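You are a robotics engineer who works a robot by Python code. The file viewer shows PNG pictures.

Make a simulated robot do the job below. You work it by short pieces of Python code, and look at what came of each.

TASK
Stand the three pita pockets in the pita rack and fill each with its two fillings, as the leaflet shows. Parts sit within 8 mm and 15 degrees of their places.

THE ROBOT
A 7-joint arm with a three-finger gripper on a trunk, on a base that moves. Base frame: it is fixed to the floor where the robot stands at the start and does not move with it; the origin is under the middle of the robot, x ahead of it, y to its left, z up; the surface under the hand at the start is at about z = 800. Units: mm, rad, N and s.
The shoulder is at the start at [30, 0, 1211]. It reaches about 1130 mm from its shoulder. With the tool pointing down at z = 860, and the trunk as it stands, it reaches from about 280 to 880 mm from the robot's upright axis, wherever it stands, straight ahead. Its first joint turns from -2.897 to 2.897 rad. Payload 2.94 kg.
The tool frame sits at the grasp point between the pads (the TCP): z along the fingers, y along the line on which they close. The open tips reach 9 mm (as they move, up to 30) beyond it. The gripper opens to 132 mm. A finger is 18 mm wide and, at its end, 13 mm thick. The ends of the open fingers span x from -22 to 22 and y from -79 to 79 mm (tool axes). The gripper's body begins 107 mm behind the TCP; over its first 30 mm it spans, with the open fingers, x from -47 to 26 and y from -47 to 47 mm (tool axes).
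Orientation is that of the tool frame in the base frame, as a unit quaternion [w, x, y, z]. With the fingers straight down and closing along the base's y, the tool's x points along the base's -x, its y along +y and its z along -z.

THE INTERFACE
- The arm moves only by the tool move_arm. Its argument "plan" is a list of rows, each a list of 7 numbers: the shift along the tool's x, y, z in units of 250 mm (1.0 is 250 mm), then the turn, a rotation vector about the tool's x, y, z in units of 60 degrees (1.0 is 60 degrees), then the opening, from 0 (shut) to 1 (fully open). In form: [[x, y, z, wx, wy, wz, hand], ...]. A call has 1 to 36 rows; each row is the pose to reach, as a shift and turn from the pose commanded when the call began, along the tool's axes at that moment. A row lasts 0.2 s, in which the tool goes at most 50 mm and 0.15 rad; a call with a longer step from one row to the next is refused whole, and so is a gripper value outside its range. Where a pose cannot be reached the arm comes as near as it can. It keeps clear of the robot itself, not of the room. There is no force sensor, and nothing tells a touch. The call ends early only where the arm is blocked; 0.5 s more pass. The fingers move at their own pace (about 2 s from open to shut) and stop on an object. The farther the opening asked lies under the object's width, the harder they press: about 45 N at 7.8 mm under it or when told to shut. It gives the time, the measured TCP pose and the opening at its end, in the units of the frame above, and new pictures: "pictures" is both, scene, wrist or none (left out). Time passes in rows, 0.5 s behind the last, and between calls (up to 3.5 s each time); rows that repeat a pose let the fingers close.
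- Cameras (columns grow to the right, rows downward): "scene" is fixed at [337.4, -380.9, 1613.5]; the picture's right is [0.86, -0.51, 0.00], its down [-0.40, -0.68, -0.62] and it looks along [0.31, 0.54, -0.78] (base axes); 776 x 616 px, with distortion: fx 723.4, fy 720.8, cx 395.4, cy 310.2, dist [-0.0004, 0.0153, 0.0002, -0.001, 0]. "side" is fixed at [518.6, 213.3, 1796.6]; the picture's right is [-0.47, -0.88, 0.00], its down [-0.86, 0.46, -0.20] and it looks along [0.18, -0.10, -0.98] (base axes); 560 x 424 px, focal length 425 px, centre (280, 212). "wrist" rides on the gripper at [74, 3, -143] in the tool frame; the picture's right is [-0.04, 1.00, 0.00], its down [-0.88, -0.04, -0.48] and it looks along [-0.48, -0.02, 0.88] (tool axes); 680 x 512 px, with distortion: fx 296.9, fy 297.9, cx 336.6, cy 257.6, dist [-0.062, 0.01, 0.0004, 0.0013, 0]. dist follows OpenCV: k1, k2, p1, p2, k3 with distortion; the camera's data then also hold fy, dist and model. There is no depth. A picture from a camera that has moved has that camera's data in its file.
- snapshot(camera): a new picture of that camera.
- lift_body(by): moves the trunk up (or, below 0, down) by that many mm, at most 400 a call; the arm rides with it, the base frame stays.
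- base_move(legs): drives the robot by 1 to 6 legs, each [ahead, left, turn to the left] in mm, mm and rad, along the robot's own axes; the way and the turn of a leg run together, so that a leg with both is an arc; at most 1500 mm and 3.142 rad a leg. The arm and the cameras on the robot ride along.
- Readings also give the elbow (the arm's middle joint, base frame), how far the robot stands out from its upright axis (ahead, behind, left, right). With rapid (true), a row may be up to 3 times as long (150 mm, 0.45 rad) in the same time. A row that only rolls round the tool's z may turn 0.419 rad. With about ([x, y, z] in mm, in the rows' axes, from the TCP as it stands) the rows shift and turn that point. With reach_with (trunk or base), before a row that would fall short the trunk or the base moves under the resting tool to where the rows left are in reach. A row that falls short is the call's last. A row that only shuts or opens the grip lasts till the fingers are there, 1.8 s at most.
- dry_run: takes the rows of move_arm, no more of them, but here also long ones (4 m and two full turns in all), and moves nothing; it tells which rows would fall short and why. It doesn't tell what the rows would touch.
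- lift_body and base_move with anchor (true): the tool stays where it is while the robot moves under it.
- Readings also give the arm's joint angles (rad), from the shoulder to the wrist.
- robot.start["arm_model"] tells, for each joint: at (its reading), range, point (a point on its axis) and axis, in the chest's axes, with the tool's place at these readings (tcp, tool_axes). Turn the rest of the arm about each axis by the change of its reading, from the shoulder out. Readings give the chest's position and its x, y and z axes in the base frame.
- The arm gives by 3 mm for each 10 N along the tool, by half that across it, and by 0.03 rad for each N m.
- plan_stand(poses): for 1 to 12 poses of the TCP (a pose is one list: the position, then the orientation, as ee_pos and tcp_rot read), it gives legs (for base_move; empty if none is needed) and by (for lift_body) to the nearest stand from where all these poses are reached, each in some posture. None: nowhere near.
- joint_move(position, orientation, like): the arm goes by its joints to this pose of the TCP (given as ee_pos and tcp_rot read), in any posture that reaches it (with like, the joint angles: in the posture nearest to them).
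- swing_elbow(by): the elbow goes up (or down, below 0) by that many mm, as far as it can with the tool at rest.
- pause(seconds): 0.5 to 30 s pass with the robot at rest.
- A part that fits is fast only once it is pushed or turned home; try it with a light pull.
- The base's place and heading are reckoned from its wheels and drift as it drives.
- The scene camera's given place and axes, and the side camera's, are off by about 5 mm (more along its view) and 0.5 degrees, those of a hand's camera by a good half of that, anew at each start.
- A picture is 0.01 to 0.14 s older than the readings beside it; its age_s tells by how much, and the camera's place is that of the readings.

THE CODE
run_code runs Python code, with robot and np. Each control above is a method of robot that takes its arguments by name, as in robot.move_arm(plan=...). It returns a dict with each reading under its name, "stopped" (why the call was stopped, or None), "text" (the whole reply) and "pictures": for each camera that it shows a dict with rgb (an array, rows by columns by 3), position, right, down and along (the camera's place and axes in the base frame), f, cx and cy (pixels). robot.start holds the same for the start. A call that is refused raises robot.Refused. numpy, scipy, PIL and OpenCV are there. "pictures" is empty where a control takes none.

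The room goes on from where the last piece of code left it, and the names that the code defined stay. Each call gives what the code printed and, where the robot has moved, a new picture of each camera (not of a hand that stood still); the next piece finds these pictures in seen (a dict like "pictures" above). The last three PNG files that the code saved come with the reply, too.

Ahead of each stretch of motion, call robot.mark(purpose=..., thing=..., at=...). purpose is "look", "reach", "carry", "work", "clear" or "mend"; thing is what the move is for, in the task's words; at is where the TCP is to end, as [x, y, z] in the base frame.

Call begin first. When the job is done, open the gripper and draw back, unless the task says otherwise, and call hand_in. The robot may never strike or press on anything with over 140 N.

Request:
begin()

```text
The code runs in /workdir/runs/start0.
time_s: 0.0
ee_pos: [527.4, 126.0, 1104.2]
tcp_rot: [-0.001, 0.0, 1.0, -0.001]
finger_gap: 132.0
joint angles: [-0.246, 0.035, 0.522, 1.693, 0.0, 0.888, 0.246]
elbow: [188.8, 40.3, 1602.5]
trunk travel left (down, up): [-275.0, 265.0]
robot x, y, heading: [2.5, 1.5, 0.002]
stands out: [588.0, 270.0, 276.0, 270.0]
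chest position: [4.9, 3.3, 1210.8]
chest axes: [[1.0, 0.0, -0.0039], [0.0, 1.0, -0.0018], [0.0039, 0.0018, 1.0]]
at 0 s; pictures: scene, wrist, side
```

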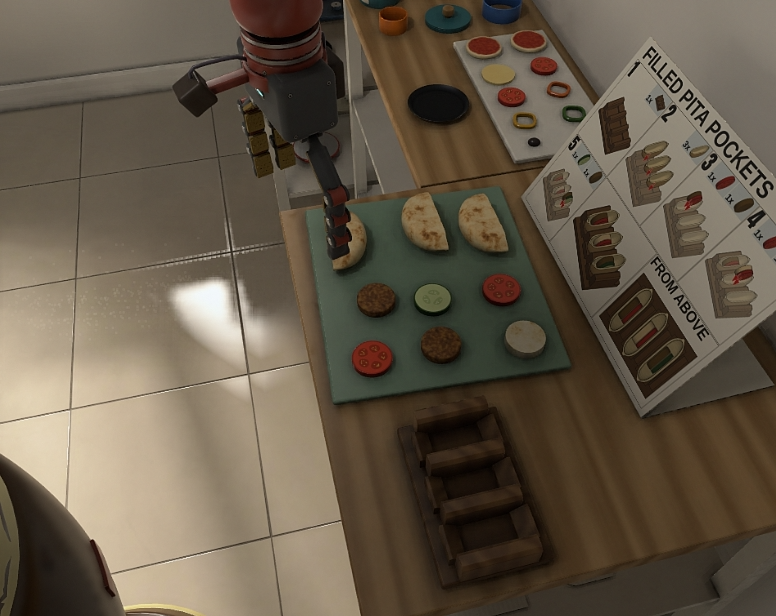

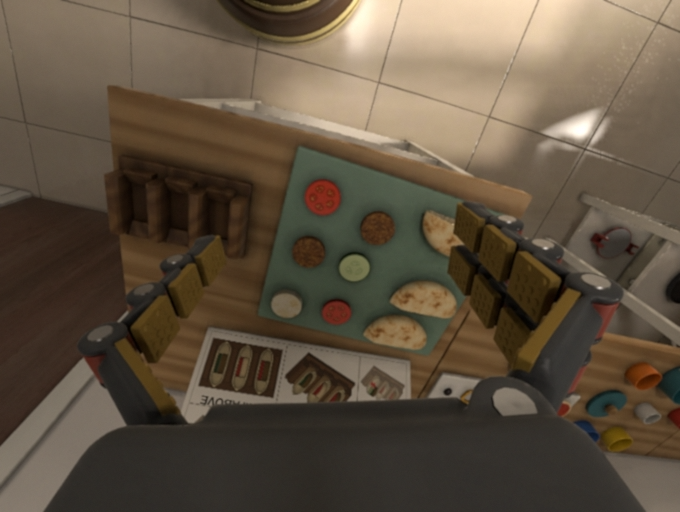

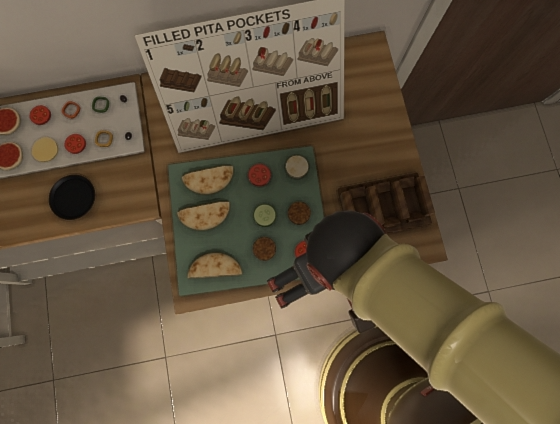

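```python
import cv2, numpy as np
from PIL import Image
print(robot.start.keys())
P=robot.start['pictures']
for k,v in P.items():
    print(k,{a:(b if a!='rgb' else b.shape) for a,b in v.items()})
print(robot.start['arm_model'])
def crop(img,box,s,name):
    x0,y0,x1,y1=box
    im=cv2.resize(img[y0:y1,x0:x1],None,fx=s,fy=s,interpolation=cv2.INTER_CUBIC)
    Image.fromarray(im).save(name)
crop(P['scene']['rgb'],(510,20,776,430),4,'a.png')
crop(P['side']['rgb'],(125,0,355,160),6,'b.png')
crop(P['scene']['rgb'],(290,170,600,600),3,'c.png')
```

```text
dict_keys(['stopped', 'text', 'time_s', 'ee_pos', 'tcp_rot', 'finger_gap', 'joint angles', 'elbow', 'trunk travel left (down, up)', 'robot x, y, heading', 'stands out', 'chest position', 'chest axes', 'pictures', 'arm_model'])
scene {'position': array([ 337.4, -380.9, 1613.5]), 'right': array([ 0.8625, -0.5061,  0.    ]), 'down': array([-0.3962, -0.6752, -0.6222]), 'along': array([ 0.3149,  0.5367, -0.7828]), 'f': 723.4, 'cx': 395.4, 'cy': 310.2, 'fy': 720.8, 'dist': array([-0.0004,  0.0153,  0.0002, -0.001 ,  0.    ]), 'model': 'radial', 'age_s': 0.043, 'rgb': (616, 776, 3)}
wrist {'position': array([ 454.6,  129.8, 1246.9]), 'right': array([ 4.370e-02,  9.991e-01, -8.000e-04]), 'down': array([ 0.8797, -0.0381,  0.4739]), 'along': array([ 0.4735, -0.0215, -0.8805]), 'f': 296.9, 'cx': 336.6, 'cy': 257.6, 'fy': 297.9, 'dist': array([-0.062 ,  0.01  ,  0.0004,  0.0013,  0.    ]), 'model': 'radial', 'age_s': 0.026, 'rgb': (512, 680, 3)}
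side {'position': array([ 518.6,  213.3, 1796.6]), 'right': array([-0.4692, -0.8831,  0.    ]), 'down': array([-0.8648,  0.4594, -0.2028]), 'along': array([ 0.1791, -0.0952, -0.9792]), 'f': 424.6, 'cx': 280.0, 'cy': 212.0, 'age_s': 0.029, 'rgb': (424, 560, 3)}
{'at': [-0.24609, 0.0356, 0.5215, 1.69332, 0.0, 0.88837, 0.24609], 'range': [[-2.86234, 2.86234], [-1.46608, 2.05949], [-0.45379, 1.65806], [0.03491, 2.56563], [-2.86234, 2.86234], [-2.00713, 2.00713], [-3.00197, 3.00197]], 'point': [[26.0, -1.8, -176.8], [25.3, -2.2, 1.2], [32.2, -0.6, 224.7], [180.4, 36.5, 393.1], [305.6, 68.0, 343.0], [518.0, 121.5, 167.4], [518.5, 121.7, 97.5]], 'axis': [[0.0039, 0.0018, -1.0], [-0.2437, 0.9699, 0.0008], [-0.2437, 0.9699, 0.0008], [-0.2437, 0.9699, 0.0008], [0.7568, 0.1906, -0.6253], [-0.2437, 0.9699, 0.0008], [0.0066, 0.0025, -1.0]], 'slides': [False, False, False, False, False, False, False], 'tcp': [519.8, 122.2, -100.5], 'tool_axes': [[-1.0, 0.0, -0.0066], [0.0, 1.0, 0.0025], [0.0066, 0.0025, -1.0]]}
at 0 s; pictures: a.png, b.png, c.png
```

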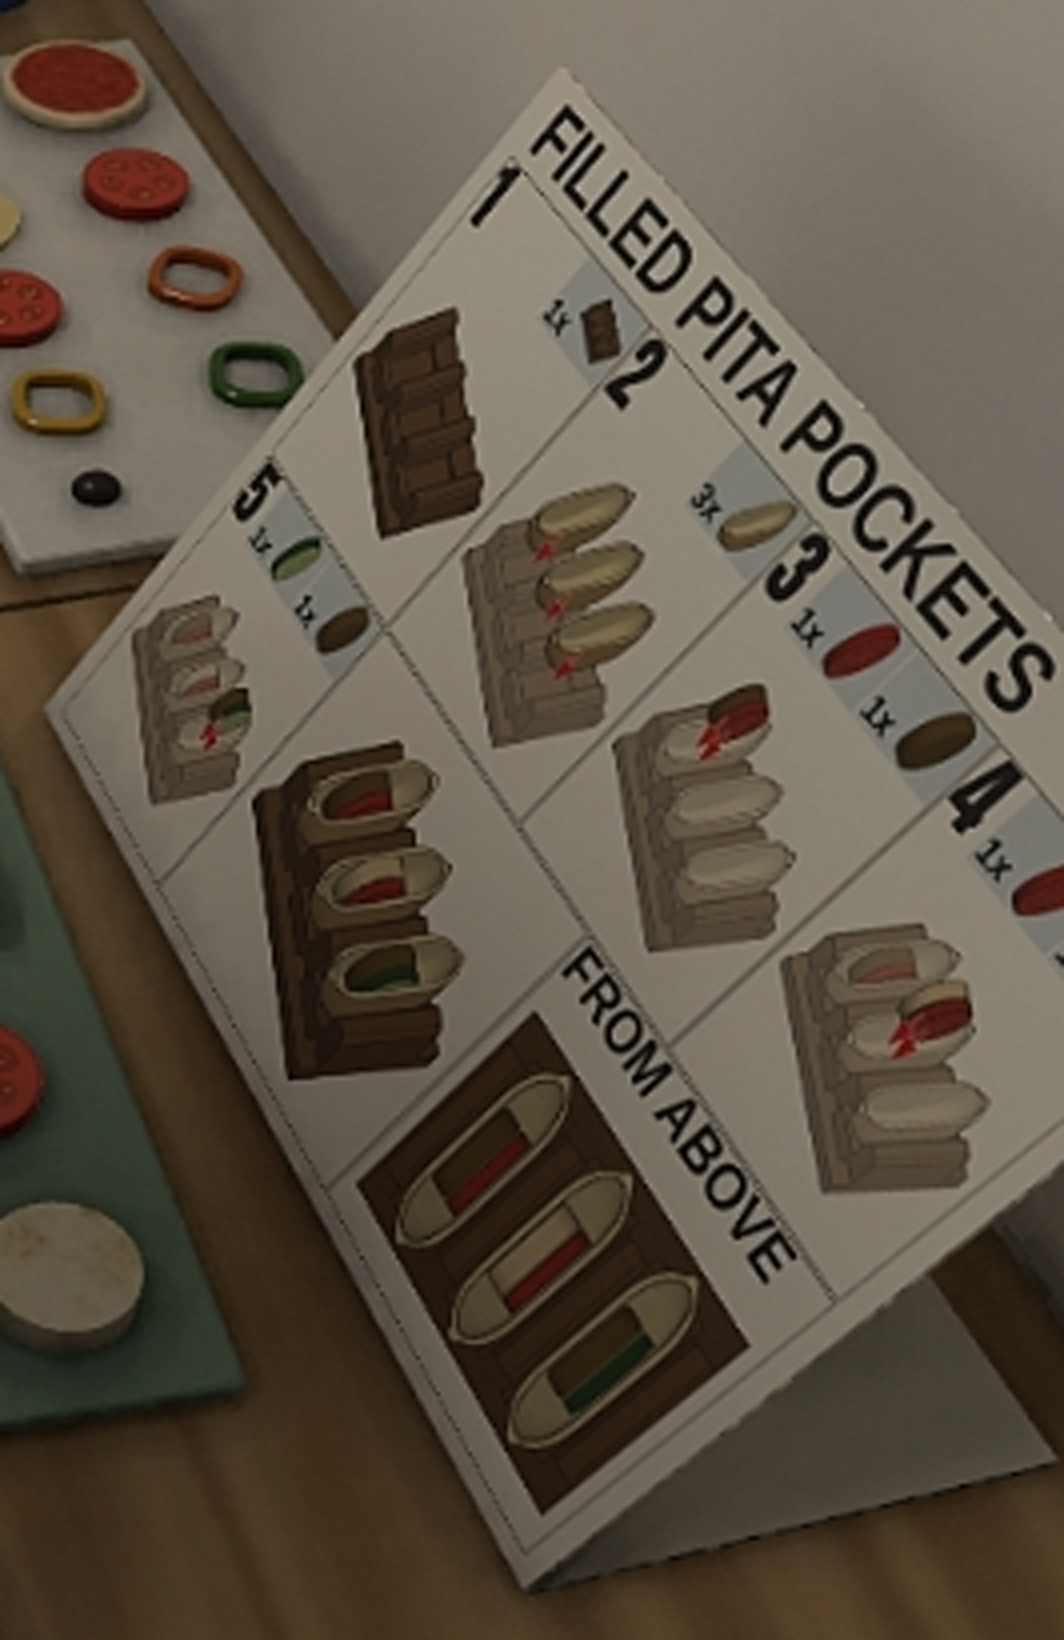

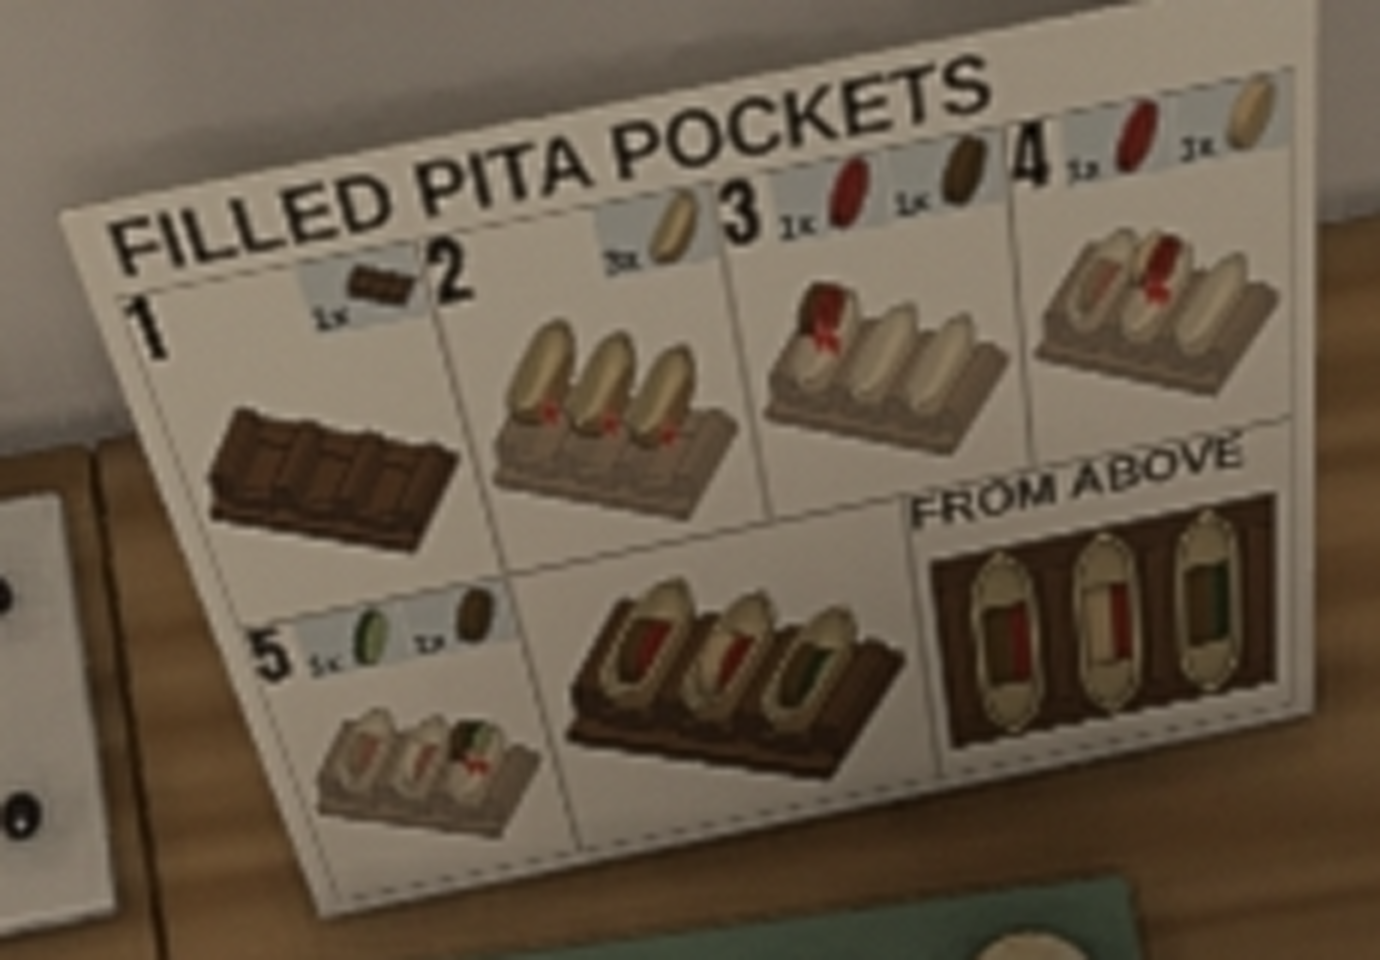

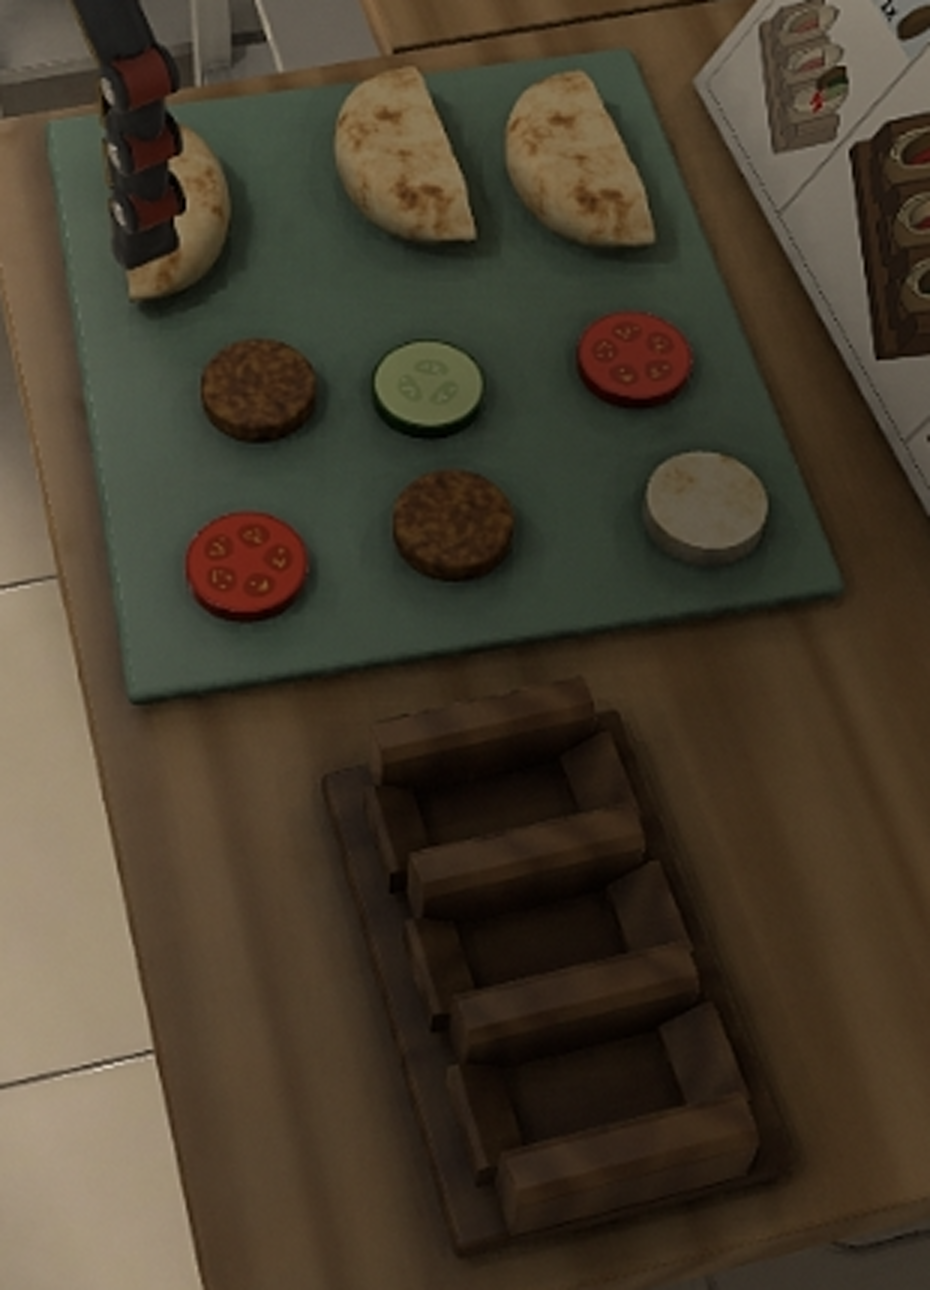

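```python
from scipy.spatial.transform import Rotation as Rot
from scipy.optimize import least_squares
def camK(c):
    K=np.array([[c['f'],0,c['cx']],[0,c.get('fy',c['f']),c['cy']],[0,0,1.]])
    d=np.array(c.get('dist',np.zeros(5)),float)
    R=np.array([c['right'],c['down'],c['along']],float)
    U,_,Vt=np.linalg.svd(R);R=U@Vt
    return K,d,R,np.array(c['position'],float)
def proj(c,X):
    K,d,R,p=camK(c)
    X=np.asarray(X,float); sh=X.shape[:-1]
    Xc=(X.reshape(-1,3)-p)@R.T
    x=Xc[:,0]/Xc[:,2];y=Xc[:,1]/Xc[:,2];r2=x*x+y*y
    k1,k2,p1,p2,k3=d
    s=1+k1*r2+k2*r2**2+k3*r2**3
    xd=x*s+2*p1*x*y+p2*(r2+2*x*x); yd=y*s+p1*(r2+2*y*y)+2*p2*x*y
    return np.stack([K[0,0]*xd+K[0,2],K[1,1]*yd+K[1,2]],-1).reshape(*sh,2)
def ray(c,uv):
    K,d,R,p=camK(c)
    n=cv2.undistortPointsIter(np.array(uv,float).reshape(-1,1,2),K,d,None,None,(3,50,1e-9)).reshape(-1,2)
    v=np.c_[n,np.ones(len(n))]@R
    return p,v/np.linalg.norm(v,axis=1,keepdims=True)
def onz(c,uv,z):
    p,v=ray(c,uv); X=p+v*((z-p[2])/v[:,2])[:,None]
    return X[0] if np.ndim(uv)==1 else X
def tri(*obs):
    A=np.zeros((3,3));b=np.zeros(3);L=[]
    for c,uv in obs:
        p,v=ray(c,uv);v=v[0];M=np.eye(3)-np.outer(v,v);A+=M;b+=M@p;L.append((p,M))
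    X=np.linalg.solve(A,b)
    return X,[float(np.linalg.norm(M@(X-p))) for p,M in L]
def rect(c,O,ex,ey,w,h,s):
    # picture of plane: O top-left, ex to the right, ey down
    u,v=np.meshgrid(np.arange(int(w*s))/s,np.arange(int(h*s))/s)
    X=np.array(O)+u[...,None]*np.array(ex)+v[...,None]*np.array(ey)
    m=proj(c,X).astype(np.float32)
    return cv2.remap(c['rgb'],m[...,0],m[...,1],cv2.INTER_CUBIC)
def gam(im,g=0.6): return (255*(im/255.)**g).astype(np.uint8)
def save(im,n): Image.fromarray(im).save(n)
S0,D0,W0=P['scene'],P['side'],P['wrist']
pts={'tom1':[(372,356),None,(322,197)],'pat1':[(376,297),(264,248),(377,227)],'cuc':[(433,297),(264.5,215),(354.5,267.5)],'pat2':[(441,342),(299,212),(308.5,251.5)],
'tom2':[(502,288),(259.5,174),(337,312.5)],'chee':[(525.5,337),(297,166.5),(286.5,305)],
'bdc1':[(333,401),None,(298,147)],'bdc2':[(570,365),(313,146),(258,315)],'bdc3':[(500,187),(168,165),(428,355)]}
for k,v in pts.items():
    o=[(c,u) for c,u in zip((S0,D0,W0),v) if u]
    print(k,*tri(*o))
    print('   sw',*tri(o[0],o[-1]))
np.set_printoptions(precision=2,suppress=True)
def top(c,z,x0=380,x1=850,y0=-280,y1=350,s=2):
    im=gam(rect(c,[x1,y1,z],[0,-1,0],[-1,0,0],y1-y0,x1-x0,s)).copy()
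    for x in range(int(np.ceil(x0/50)*50),x1,50):
        v=int((x1-x)*s);cv2.line(im,(0,v),(15,v),(0,0,255),1);cv2.putText(im,str(x),(15,v),0,0.4,(0,0,255))
        for y in range(int(np.ceil(y0/50)*50),y1,50):
            u=int((y1-y)*s);cv2.drawMarker(im,(u,v),(0,0,255),cv2.MARKER_CROSS,6,1)
    for y in range(int(np.ceil(y0/50)*50),y1,50):
        u=int((y1-y)*s);cv2.putText(im,str(y),(u,15),0,0.4,(0,0,255))
    return im
save(top(S0,815),'a.png');save(top(D0,815),'b.png');save(top(W0,815),'c.png')
```

```text
tom1 [582.13987695 102.91811757 832.66968213] [3.6875801924219838, 3.6875801924218163]
   sw [582.13987695 102.91811757 832.66968213] [3.6875801924219838, 3.6875801924218163]
pat1 [636.85268253 188.19200639 827.94117842] [5.160954084310117, 3.3062557501257164, 7.8787480330907815]
   sw [631.71895063 182.46861621 838.41345481] [5.713596364169732, 5.713596364169804]
cuc [707.59363392 151.64482302 823.4251304 ] [5.235671235994184, 2.431962170599263, 5.856818267122332]
   sw [705.39982291 148.8475693  827.94213365] [5.230126439876387, 5.23012643987656]
pat2 [674.01476925  77.97032985 826.63328486] [4.7367486279060085, 2.2492846168006673, 6.374762779643144]
   sw [671.48498439  76.06921751 830.76817756] [5.298258802686184, 5.29825880268627]
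tom2 [802.59081272 117.17182187 820.81946502] [5.572833624680893, 1.1618372427255055, 5.340092682321425]
   sw [802.31206024 116.3942631  821.72136967] [5.417678789130384, 5.417678789130325]
chee [776.60110715  28.66516166 825.69541157] [5.131523140149993, 2.6615793320184116, 4.322966177757778]
   sw [776.80304203  27.33266246 826.78372903] [4.527640730503485, 4.527640730503268]
bdc1 [511.14343795  74.03121711 822.55215272] [1.3282719065377442, 1.3282719065377226]
   sw [511.14343795  74.03121711 822.55215272] [1.3282719065377442, 1.3282719065377226]
bdc2 [807.30983984 -32.11600434 813.01887403] [4.773861036534241, 1.6236400804872917, 3.8674651488692957]
   sw [807.95793944 -32.75552662 813.12238235] [4.260800115406307, 4.2608001154062825]
bdc3 [932.11399027 301.59302374 809.3363036 ] [7.063884060583532, 2.5297597755210517, 5.914571889637374]
   sw [934.23050763 301.58783444 808.45539151] [6.377153973071869, 6.377153973072128]
at 0 s; pictures: a.png, b.png, c.png
```

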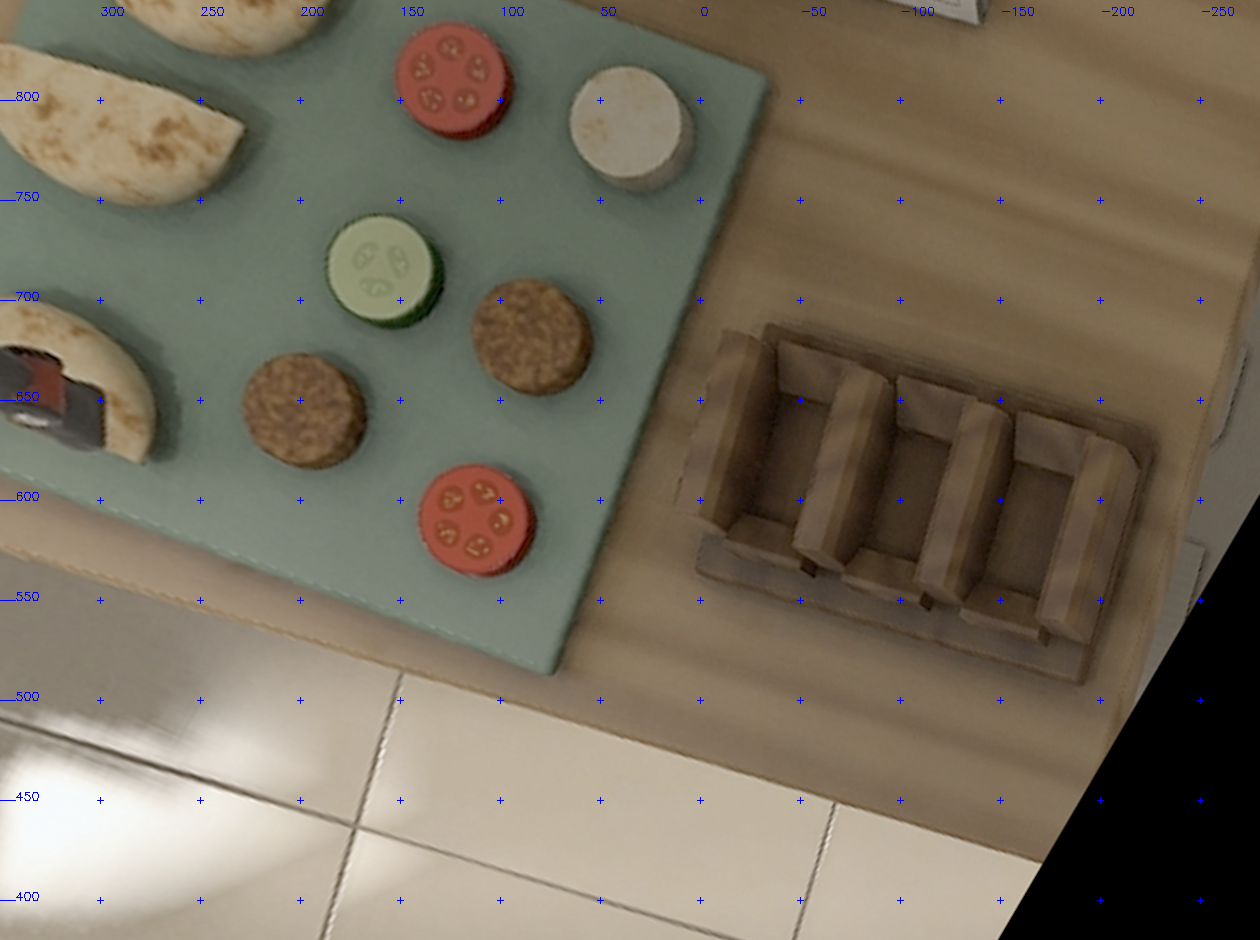

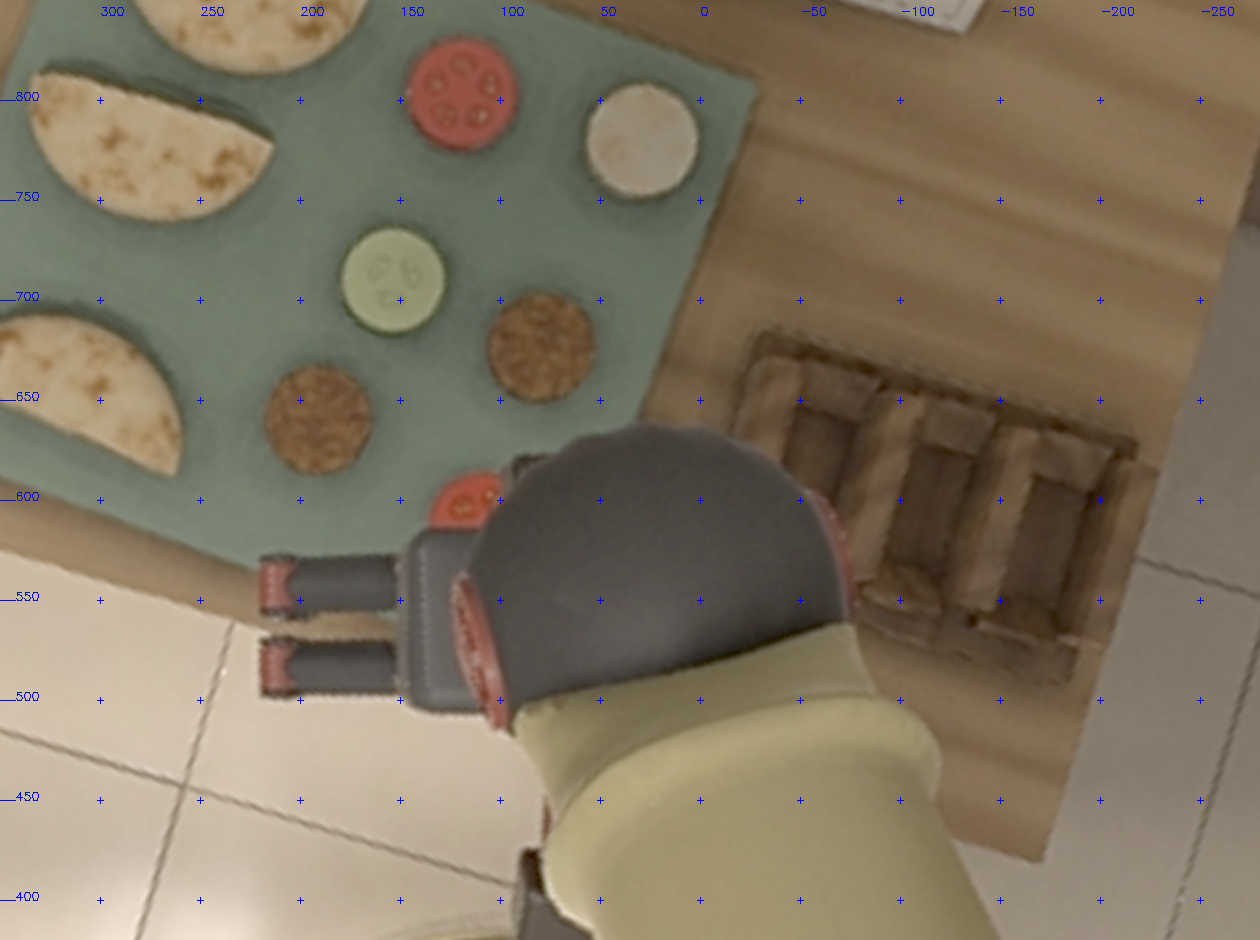

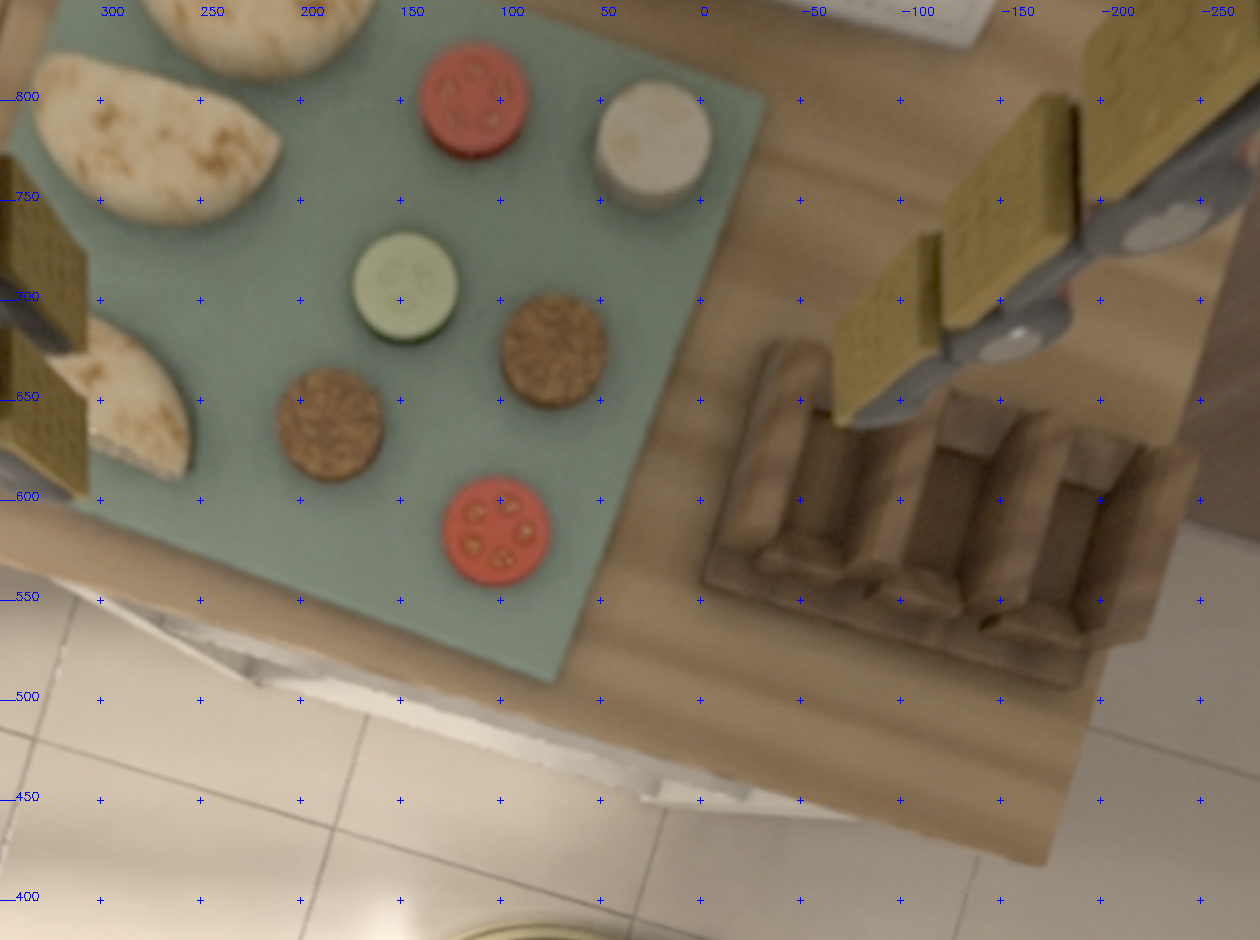

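```python
# leaflet corners
TL=tri((S0,(650,37)),(D0,(135.3,35)));BL=tri((S0,(521.5,197)),(D0,(178.5,152.5)));BR=tri((S0,(642,417)),(D0,(343.5,118.5)))
print(TL,BL,BR)
def pz(c,uv,O,n):
    p,v=ray(c,uv);v=v[0];return p+v*((O-p)@n)/(v@n)
n=np.cross(BR[0]-BL[0],TL[0]-BL[0]);n/=np.linalg.norm(n)
a=pz(S0,(650,37),BL[0],n);b=pz(S0,(521.5,197),BL[0],n);c_=pz(S0,(642,417),BL[0],n)
ex=(c_-b);W=np.linalg.norm(ex);ex/=W;ey=b-a;H=np.linalg.norm(ey);ey/=H
print(W,H,ex@ey)
# average several stills against grain
def avg(cam,n=6):
    ps=[robot.snapshot(camera=cam) for i in range(n)]
    ps=[p['pictures'][cam] if 'pictures' in p else p for p in ps]
    c=dict(ps[-1]);c['rgb']=np.mean([p['rgb'].astype(float) for p in ps],0).round().astype(np.uint8)
    return c
S0=avg('scene');D0=avg('side');W0=avg('wrist')
save(gam(rect(S0,a,ex,ey,W,H,4),0.7),'a.png')
save(gam(rect(S0,a+ex*W*0.25+ey*H*0.52,ex,ey,W*0.75,H*0.48,6),0.6),'b.png')
crop(gam(W0['rgb'],0.7),(340,170,640,400),5,'c.png')
```

```text
(array([1087.87,  223.08, 1074.89]), [4.34115118227999, 4.341151182280387]) (array([947.74, 265.17, 815.69]), [3.623662739380038, 3.623662739379929]) (array([ 839.61, -136.6 ,  807.55]), [4.39313086682875, 4.393130866828574])
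415.21463352952867 297.71582005492917 0.0009991448533432624
at 0 s; pictures: a.png, b.png, c.png
```

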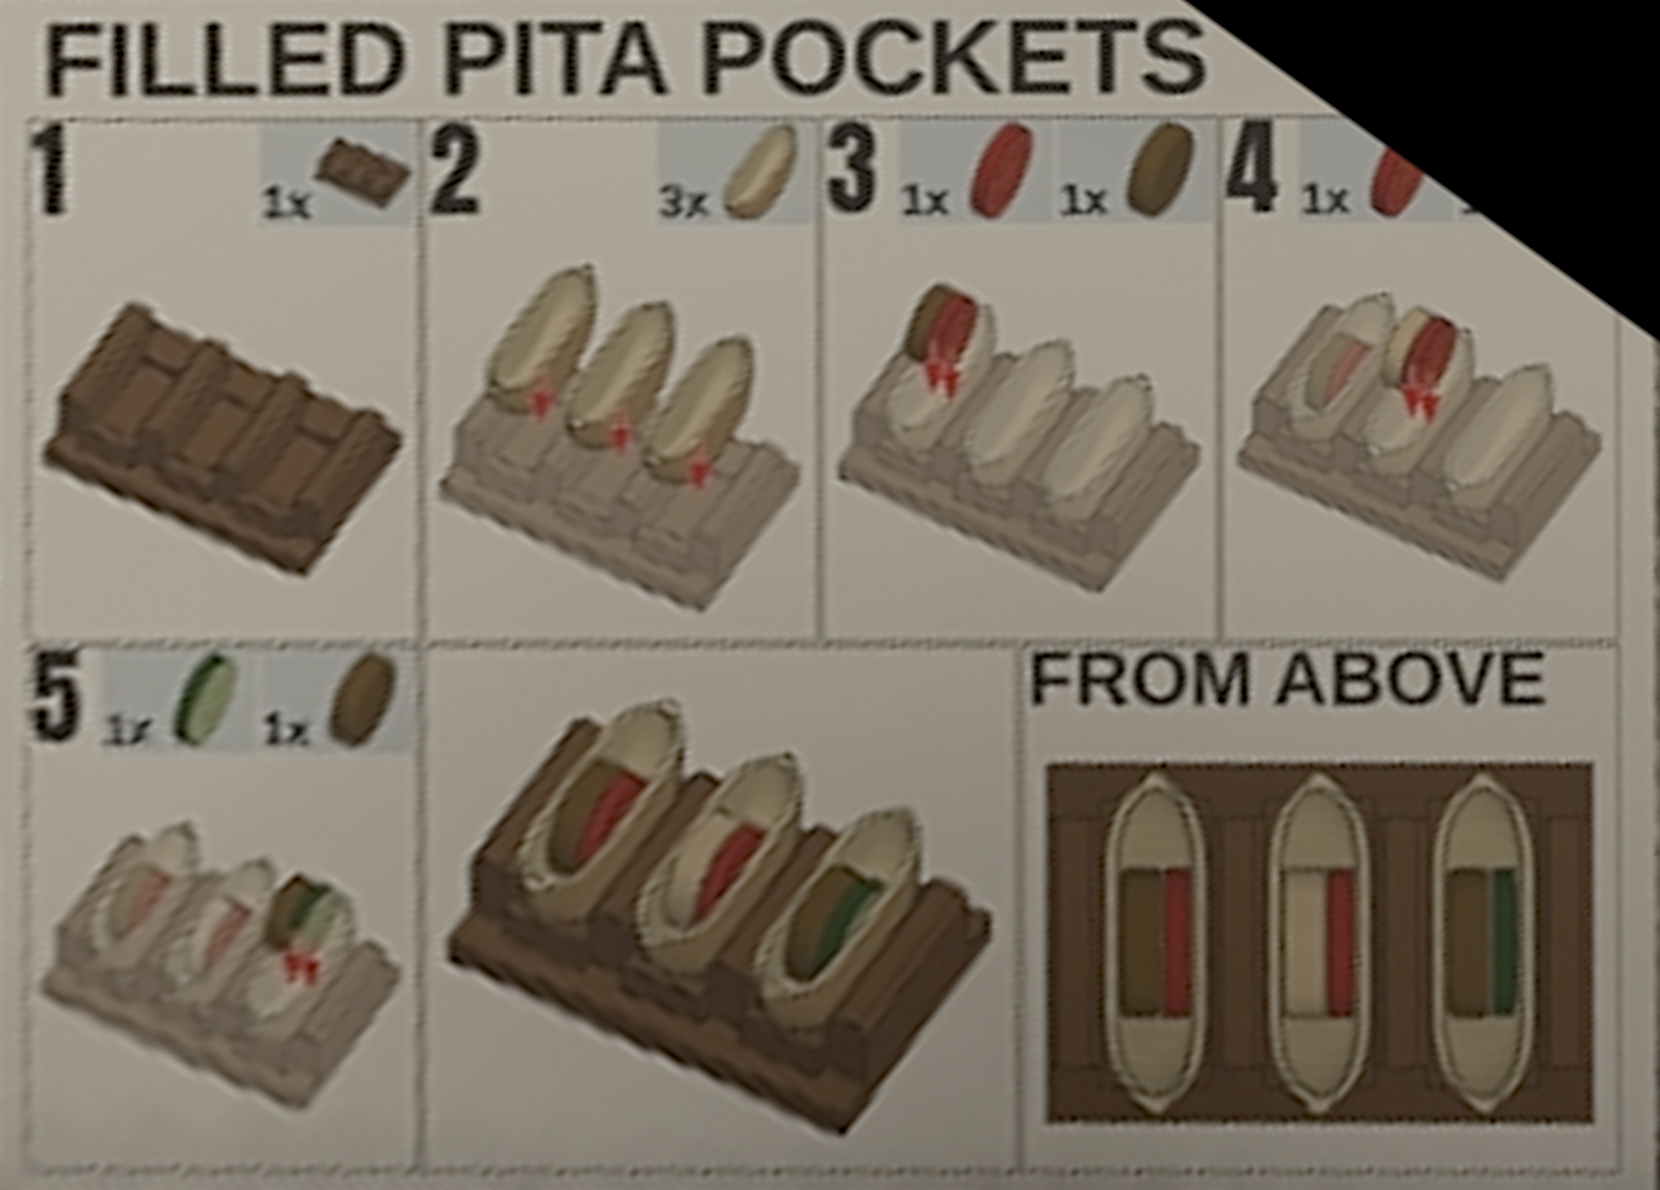

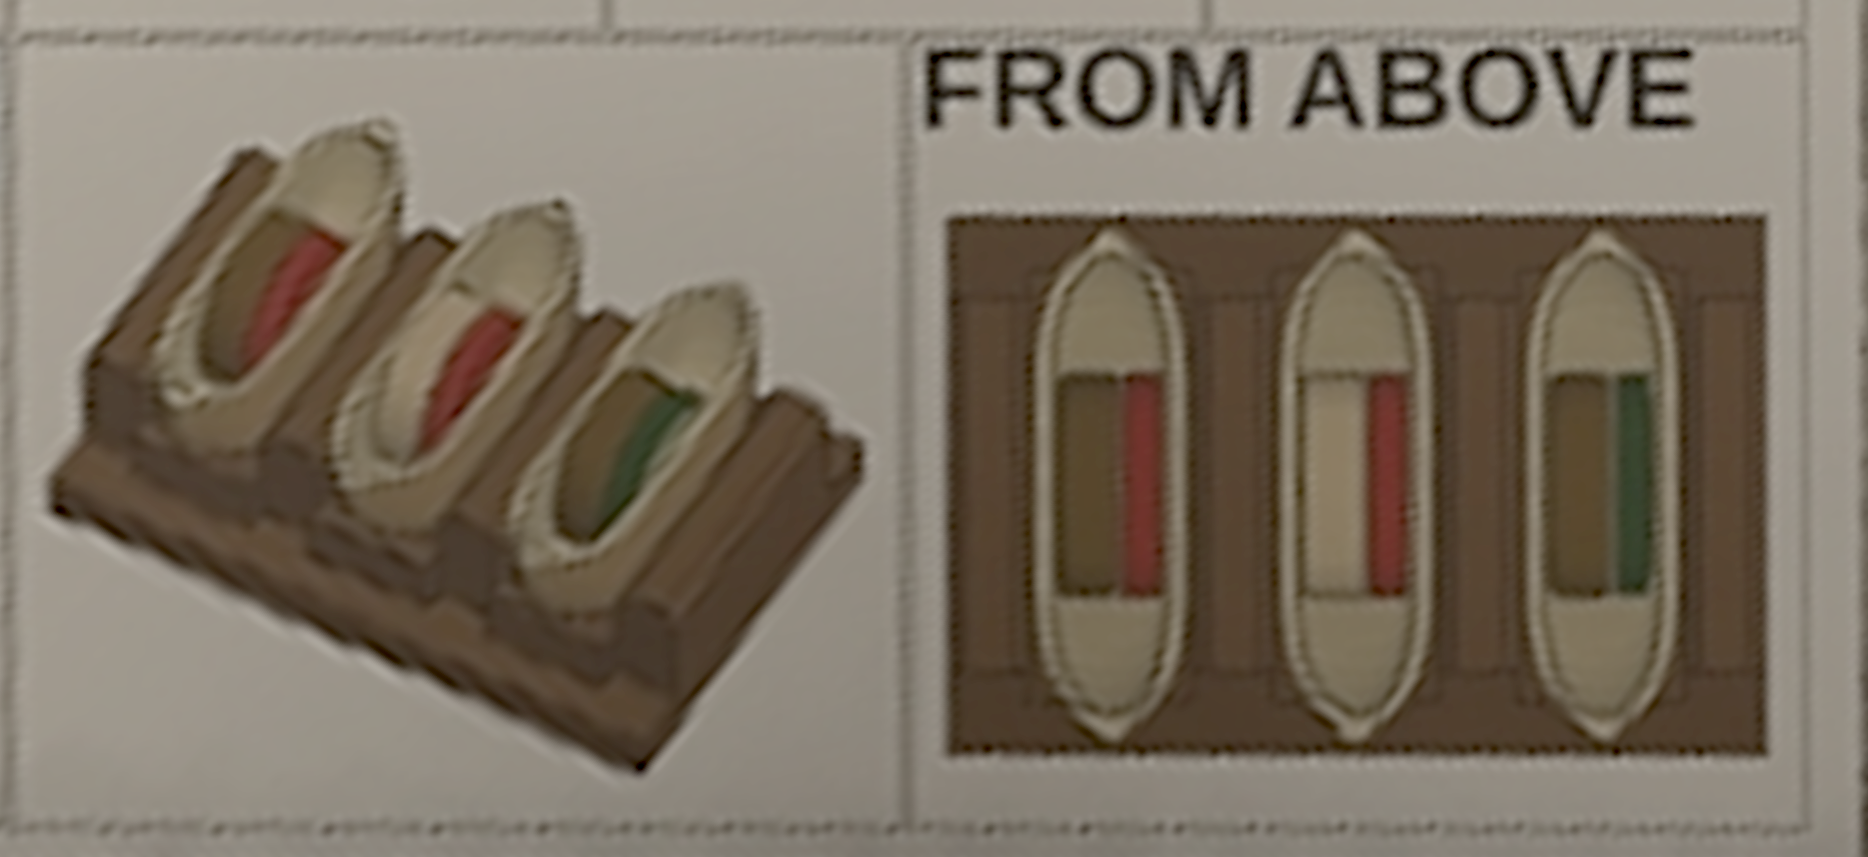

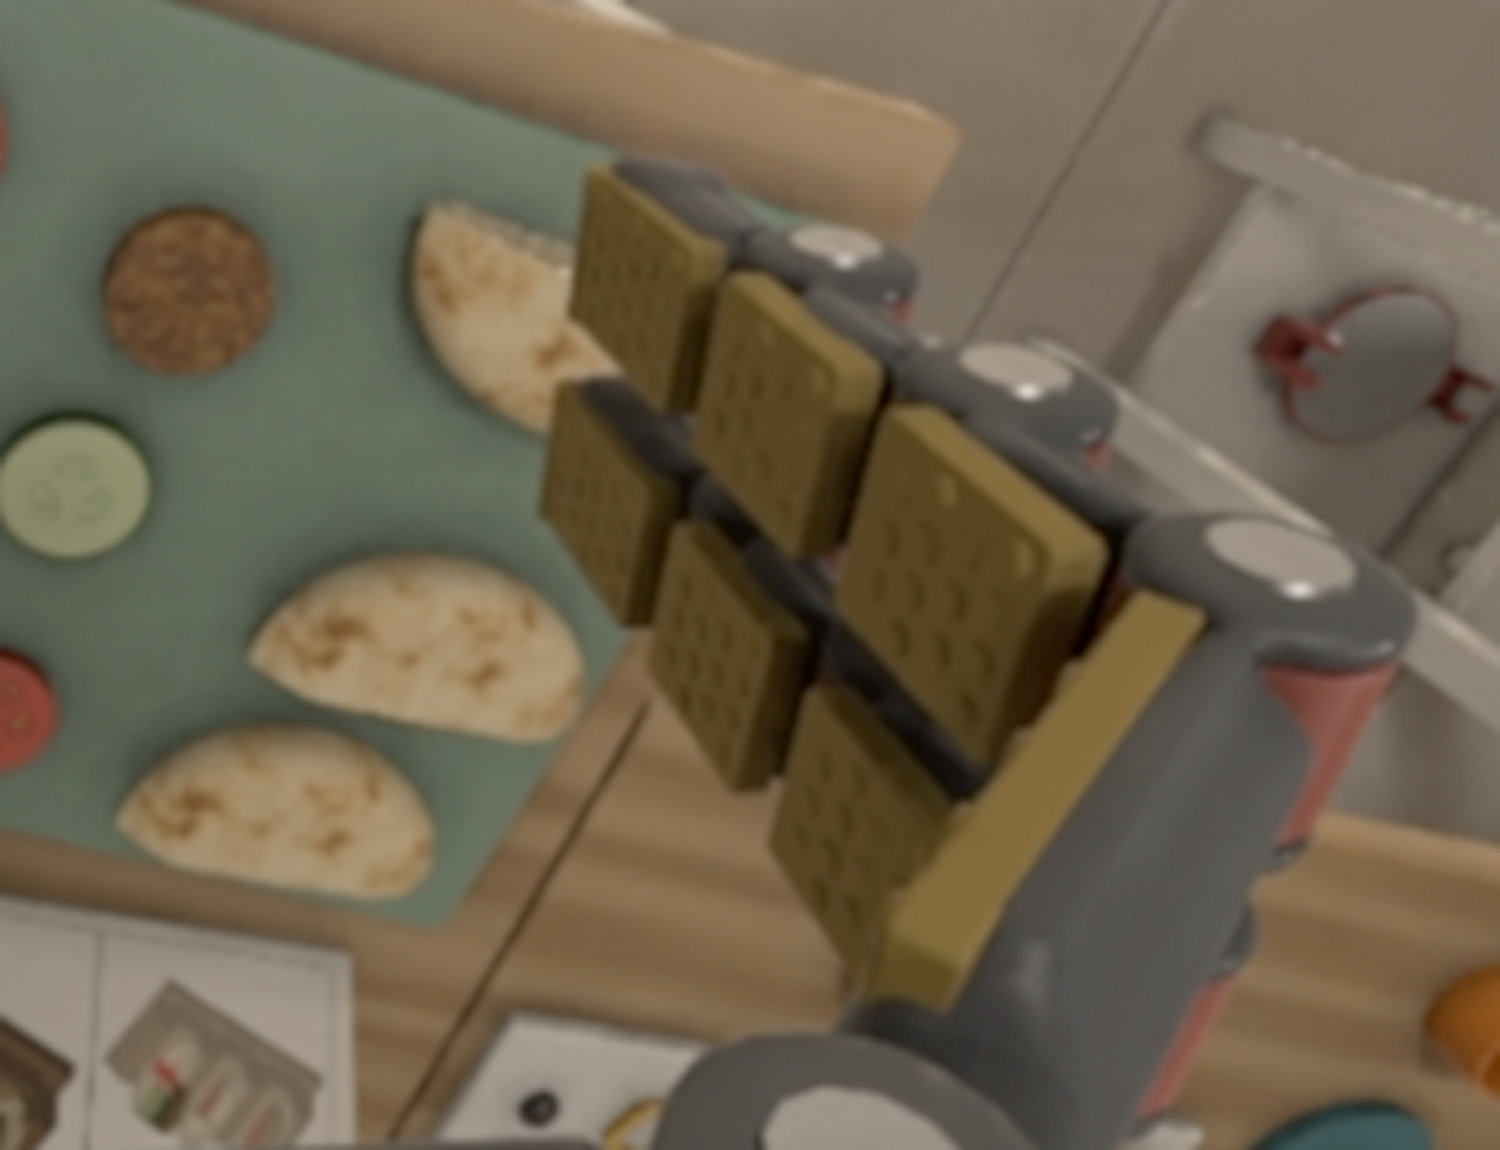

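```python
def tiles(items,r=14,s=10,name='a.png',cols=6,g=0.6):
    # items: (label,cam,(u,v)); centre cross marks the guess
    T=[]
    for lab,c,uv in items:
        M=np.array([[1/s,0,uv[0]-r],[0,1/s,uv[1]-r]],float)
        t=cv2.warpAffine(c['rgb'],M,(2*r*s,2*r*s),flags=cv2.INTER_CUBIC|cv2.WARP_INVERSE_MAP)
        t=t.astype(float);lo,hi=np.percentile(t,[0.5,99.5]);t=(np.clip((t-lo)/(hi-lo+1e-6),0,1)**0.8*255).astype(np.uint8).copy()
        cv2.drawMarker(t,(r*s,r*s),(0,255,255),cv2.MARKER_CROSS,9,1)
        cv2.putText(t,'%s %.1f %.1f'%(lab,uv[0],uv[1]),(2,14),0,0.5,(255,255,0))
        t[-1]=0;t[:,-1]=0
        T.append(t)
    while len(T)%cols:T.append(T[0]*0)
    save(np.vstack([np.hstack(T[i:i+cols]) for i in range(0,len(T),cols)]),name)
U=np.array([0.958,-0.286,0]);U/=np.linalg.norm(U);V=np.array([-U[1],U[0],0]);Z=np.array([0,0,1.])
save(top(S0,830,560,980,130,450,3),'a.png');save(top(D0,830,560,980,130,450,3),'b.png')
crop(gam(S0['rgb'],0.6),(160,0,400,280),5,'c.png')
```

```text
at 0 s; pictures: a.png, b.png, c.png
```

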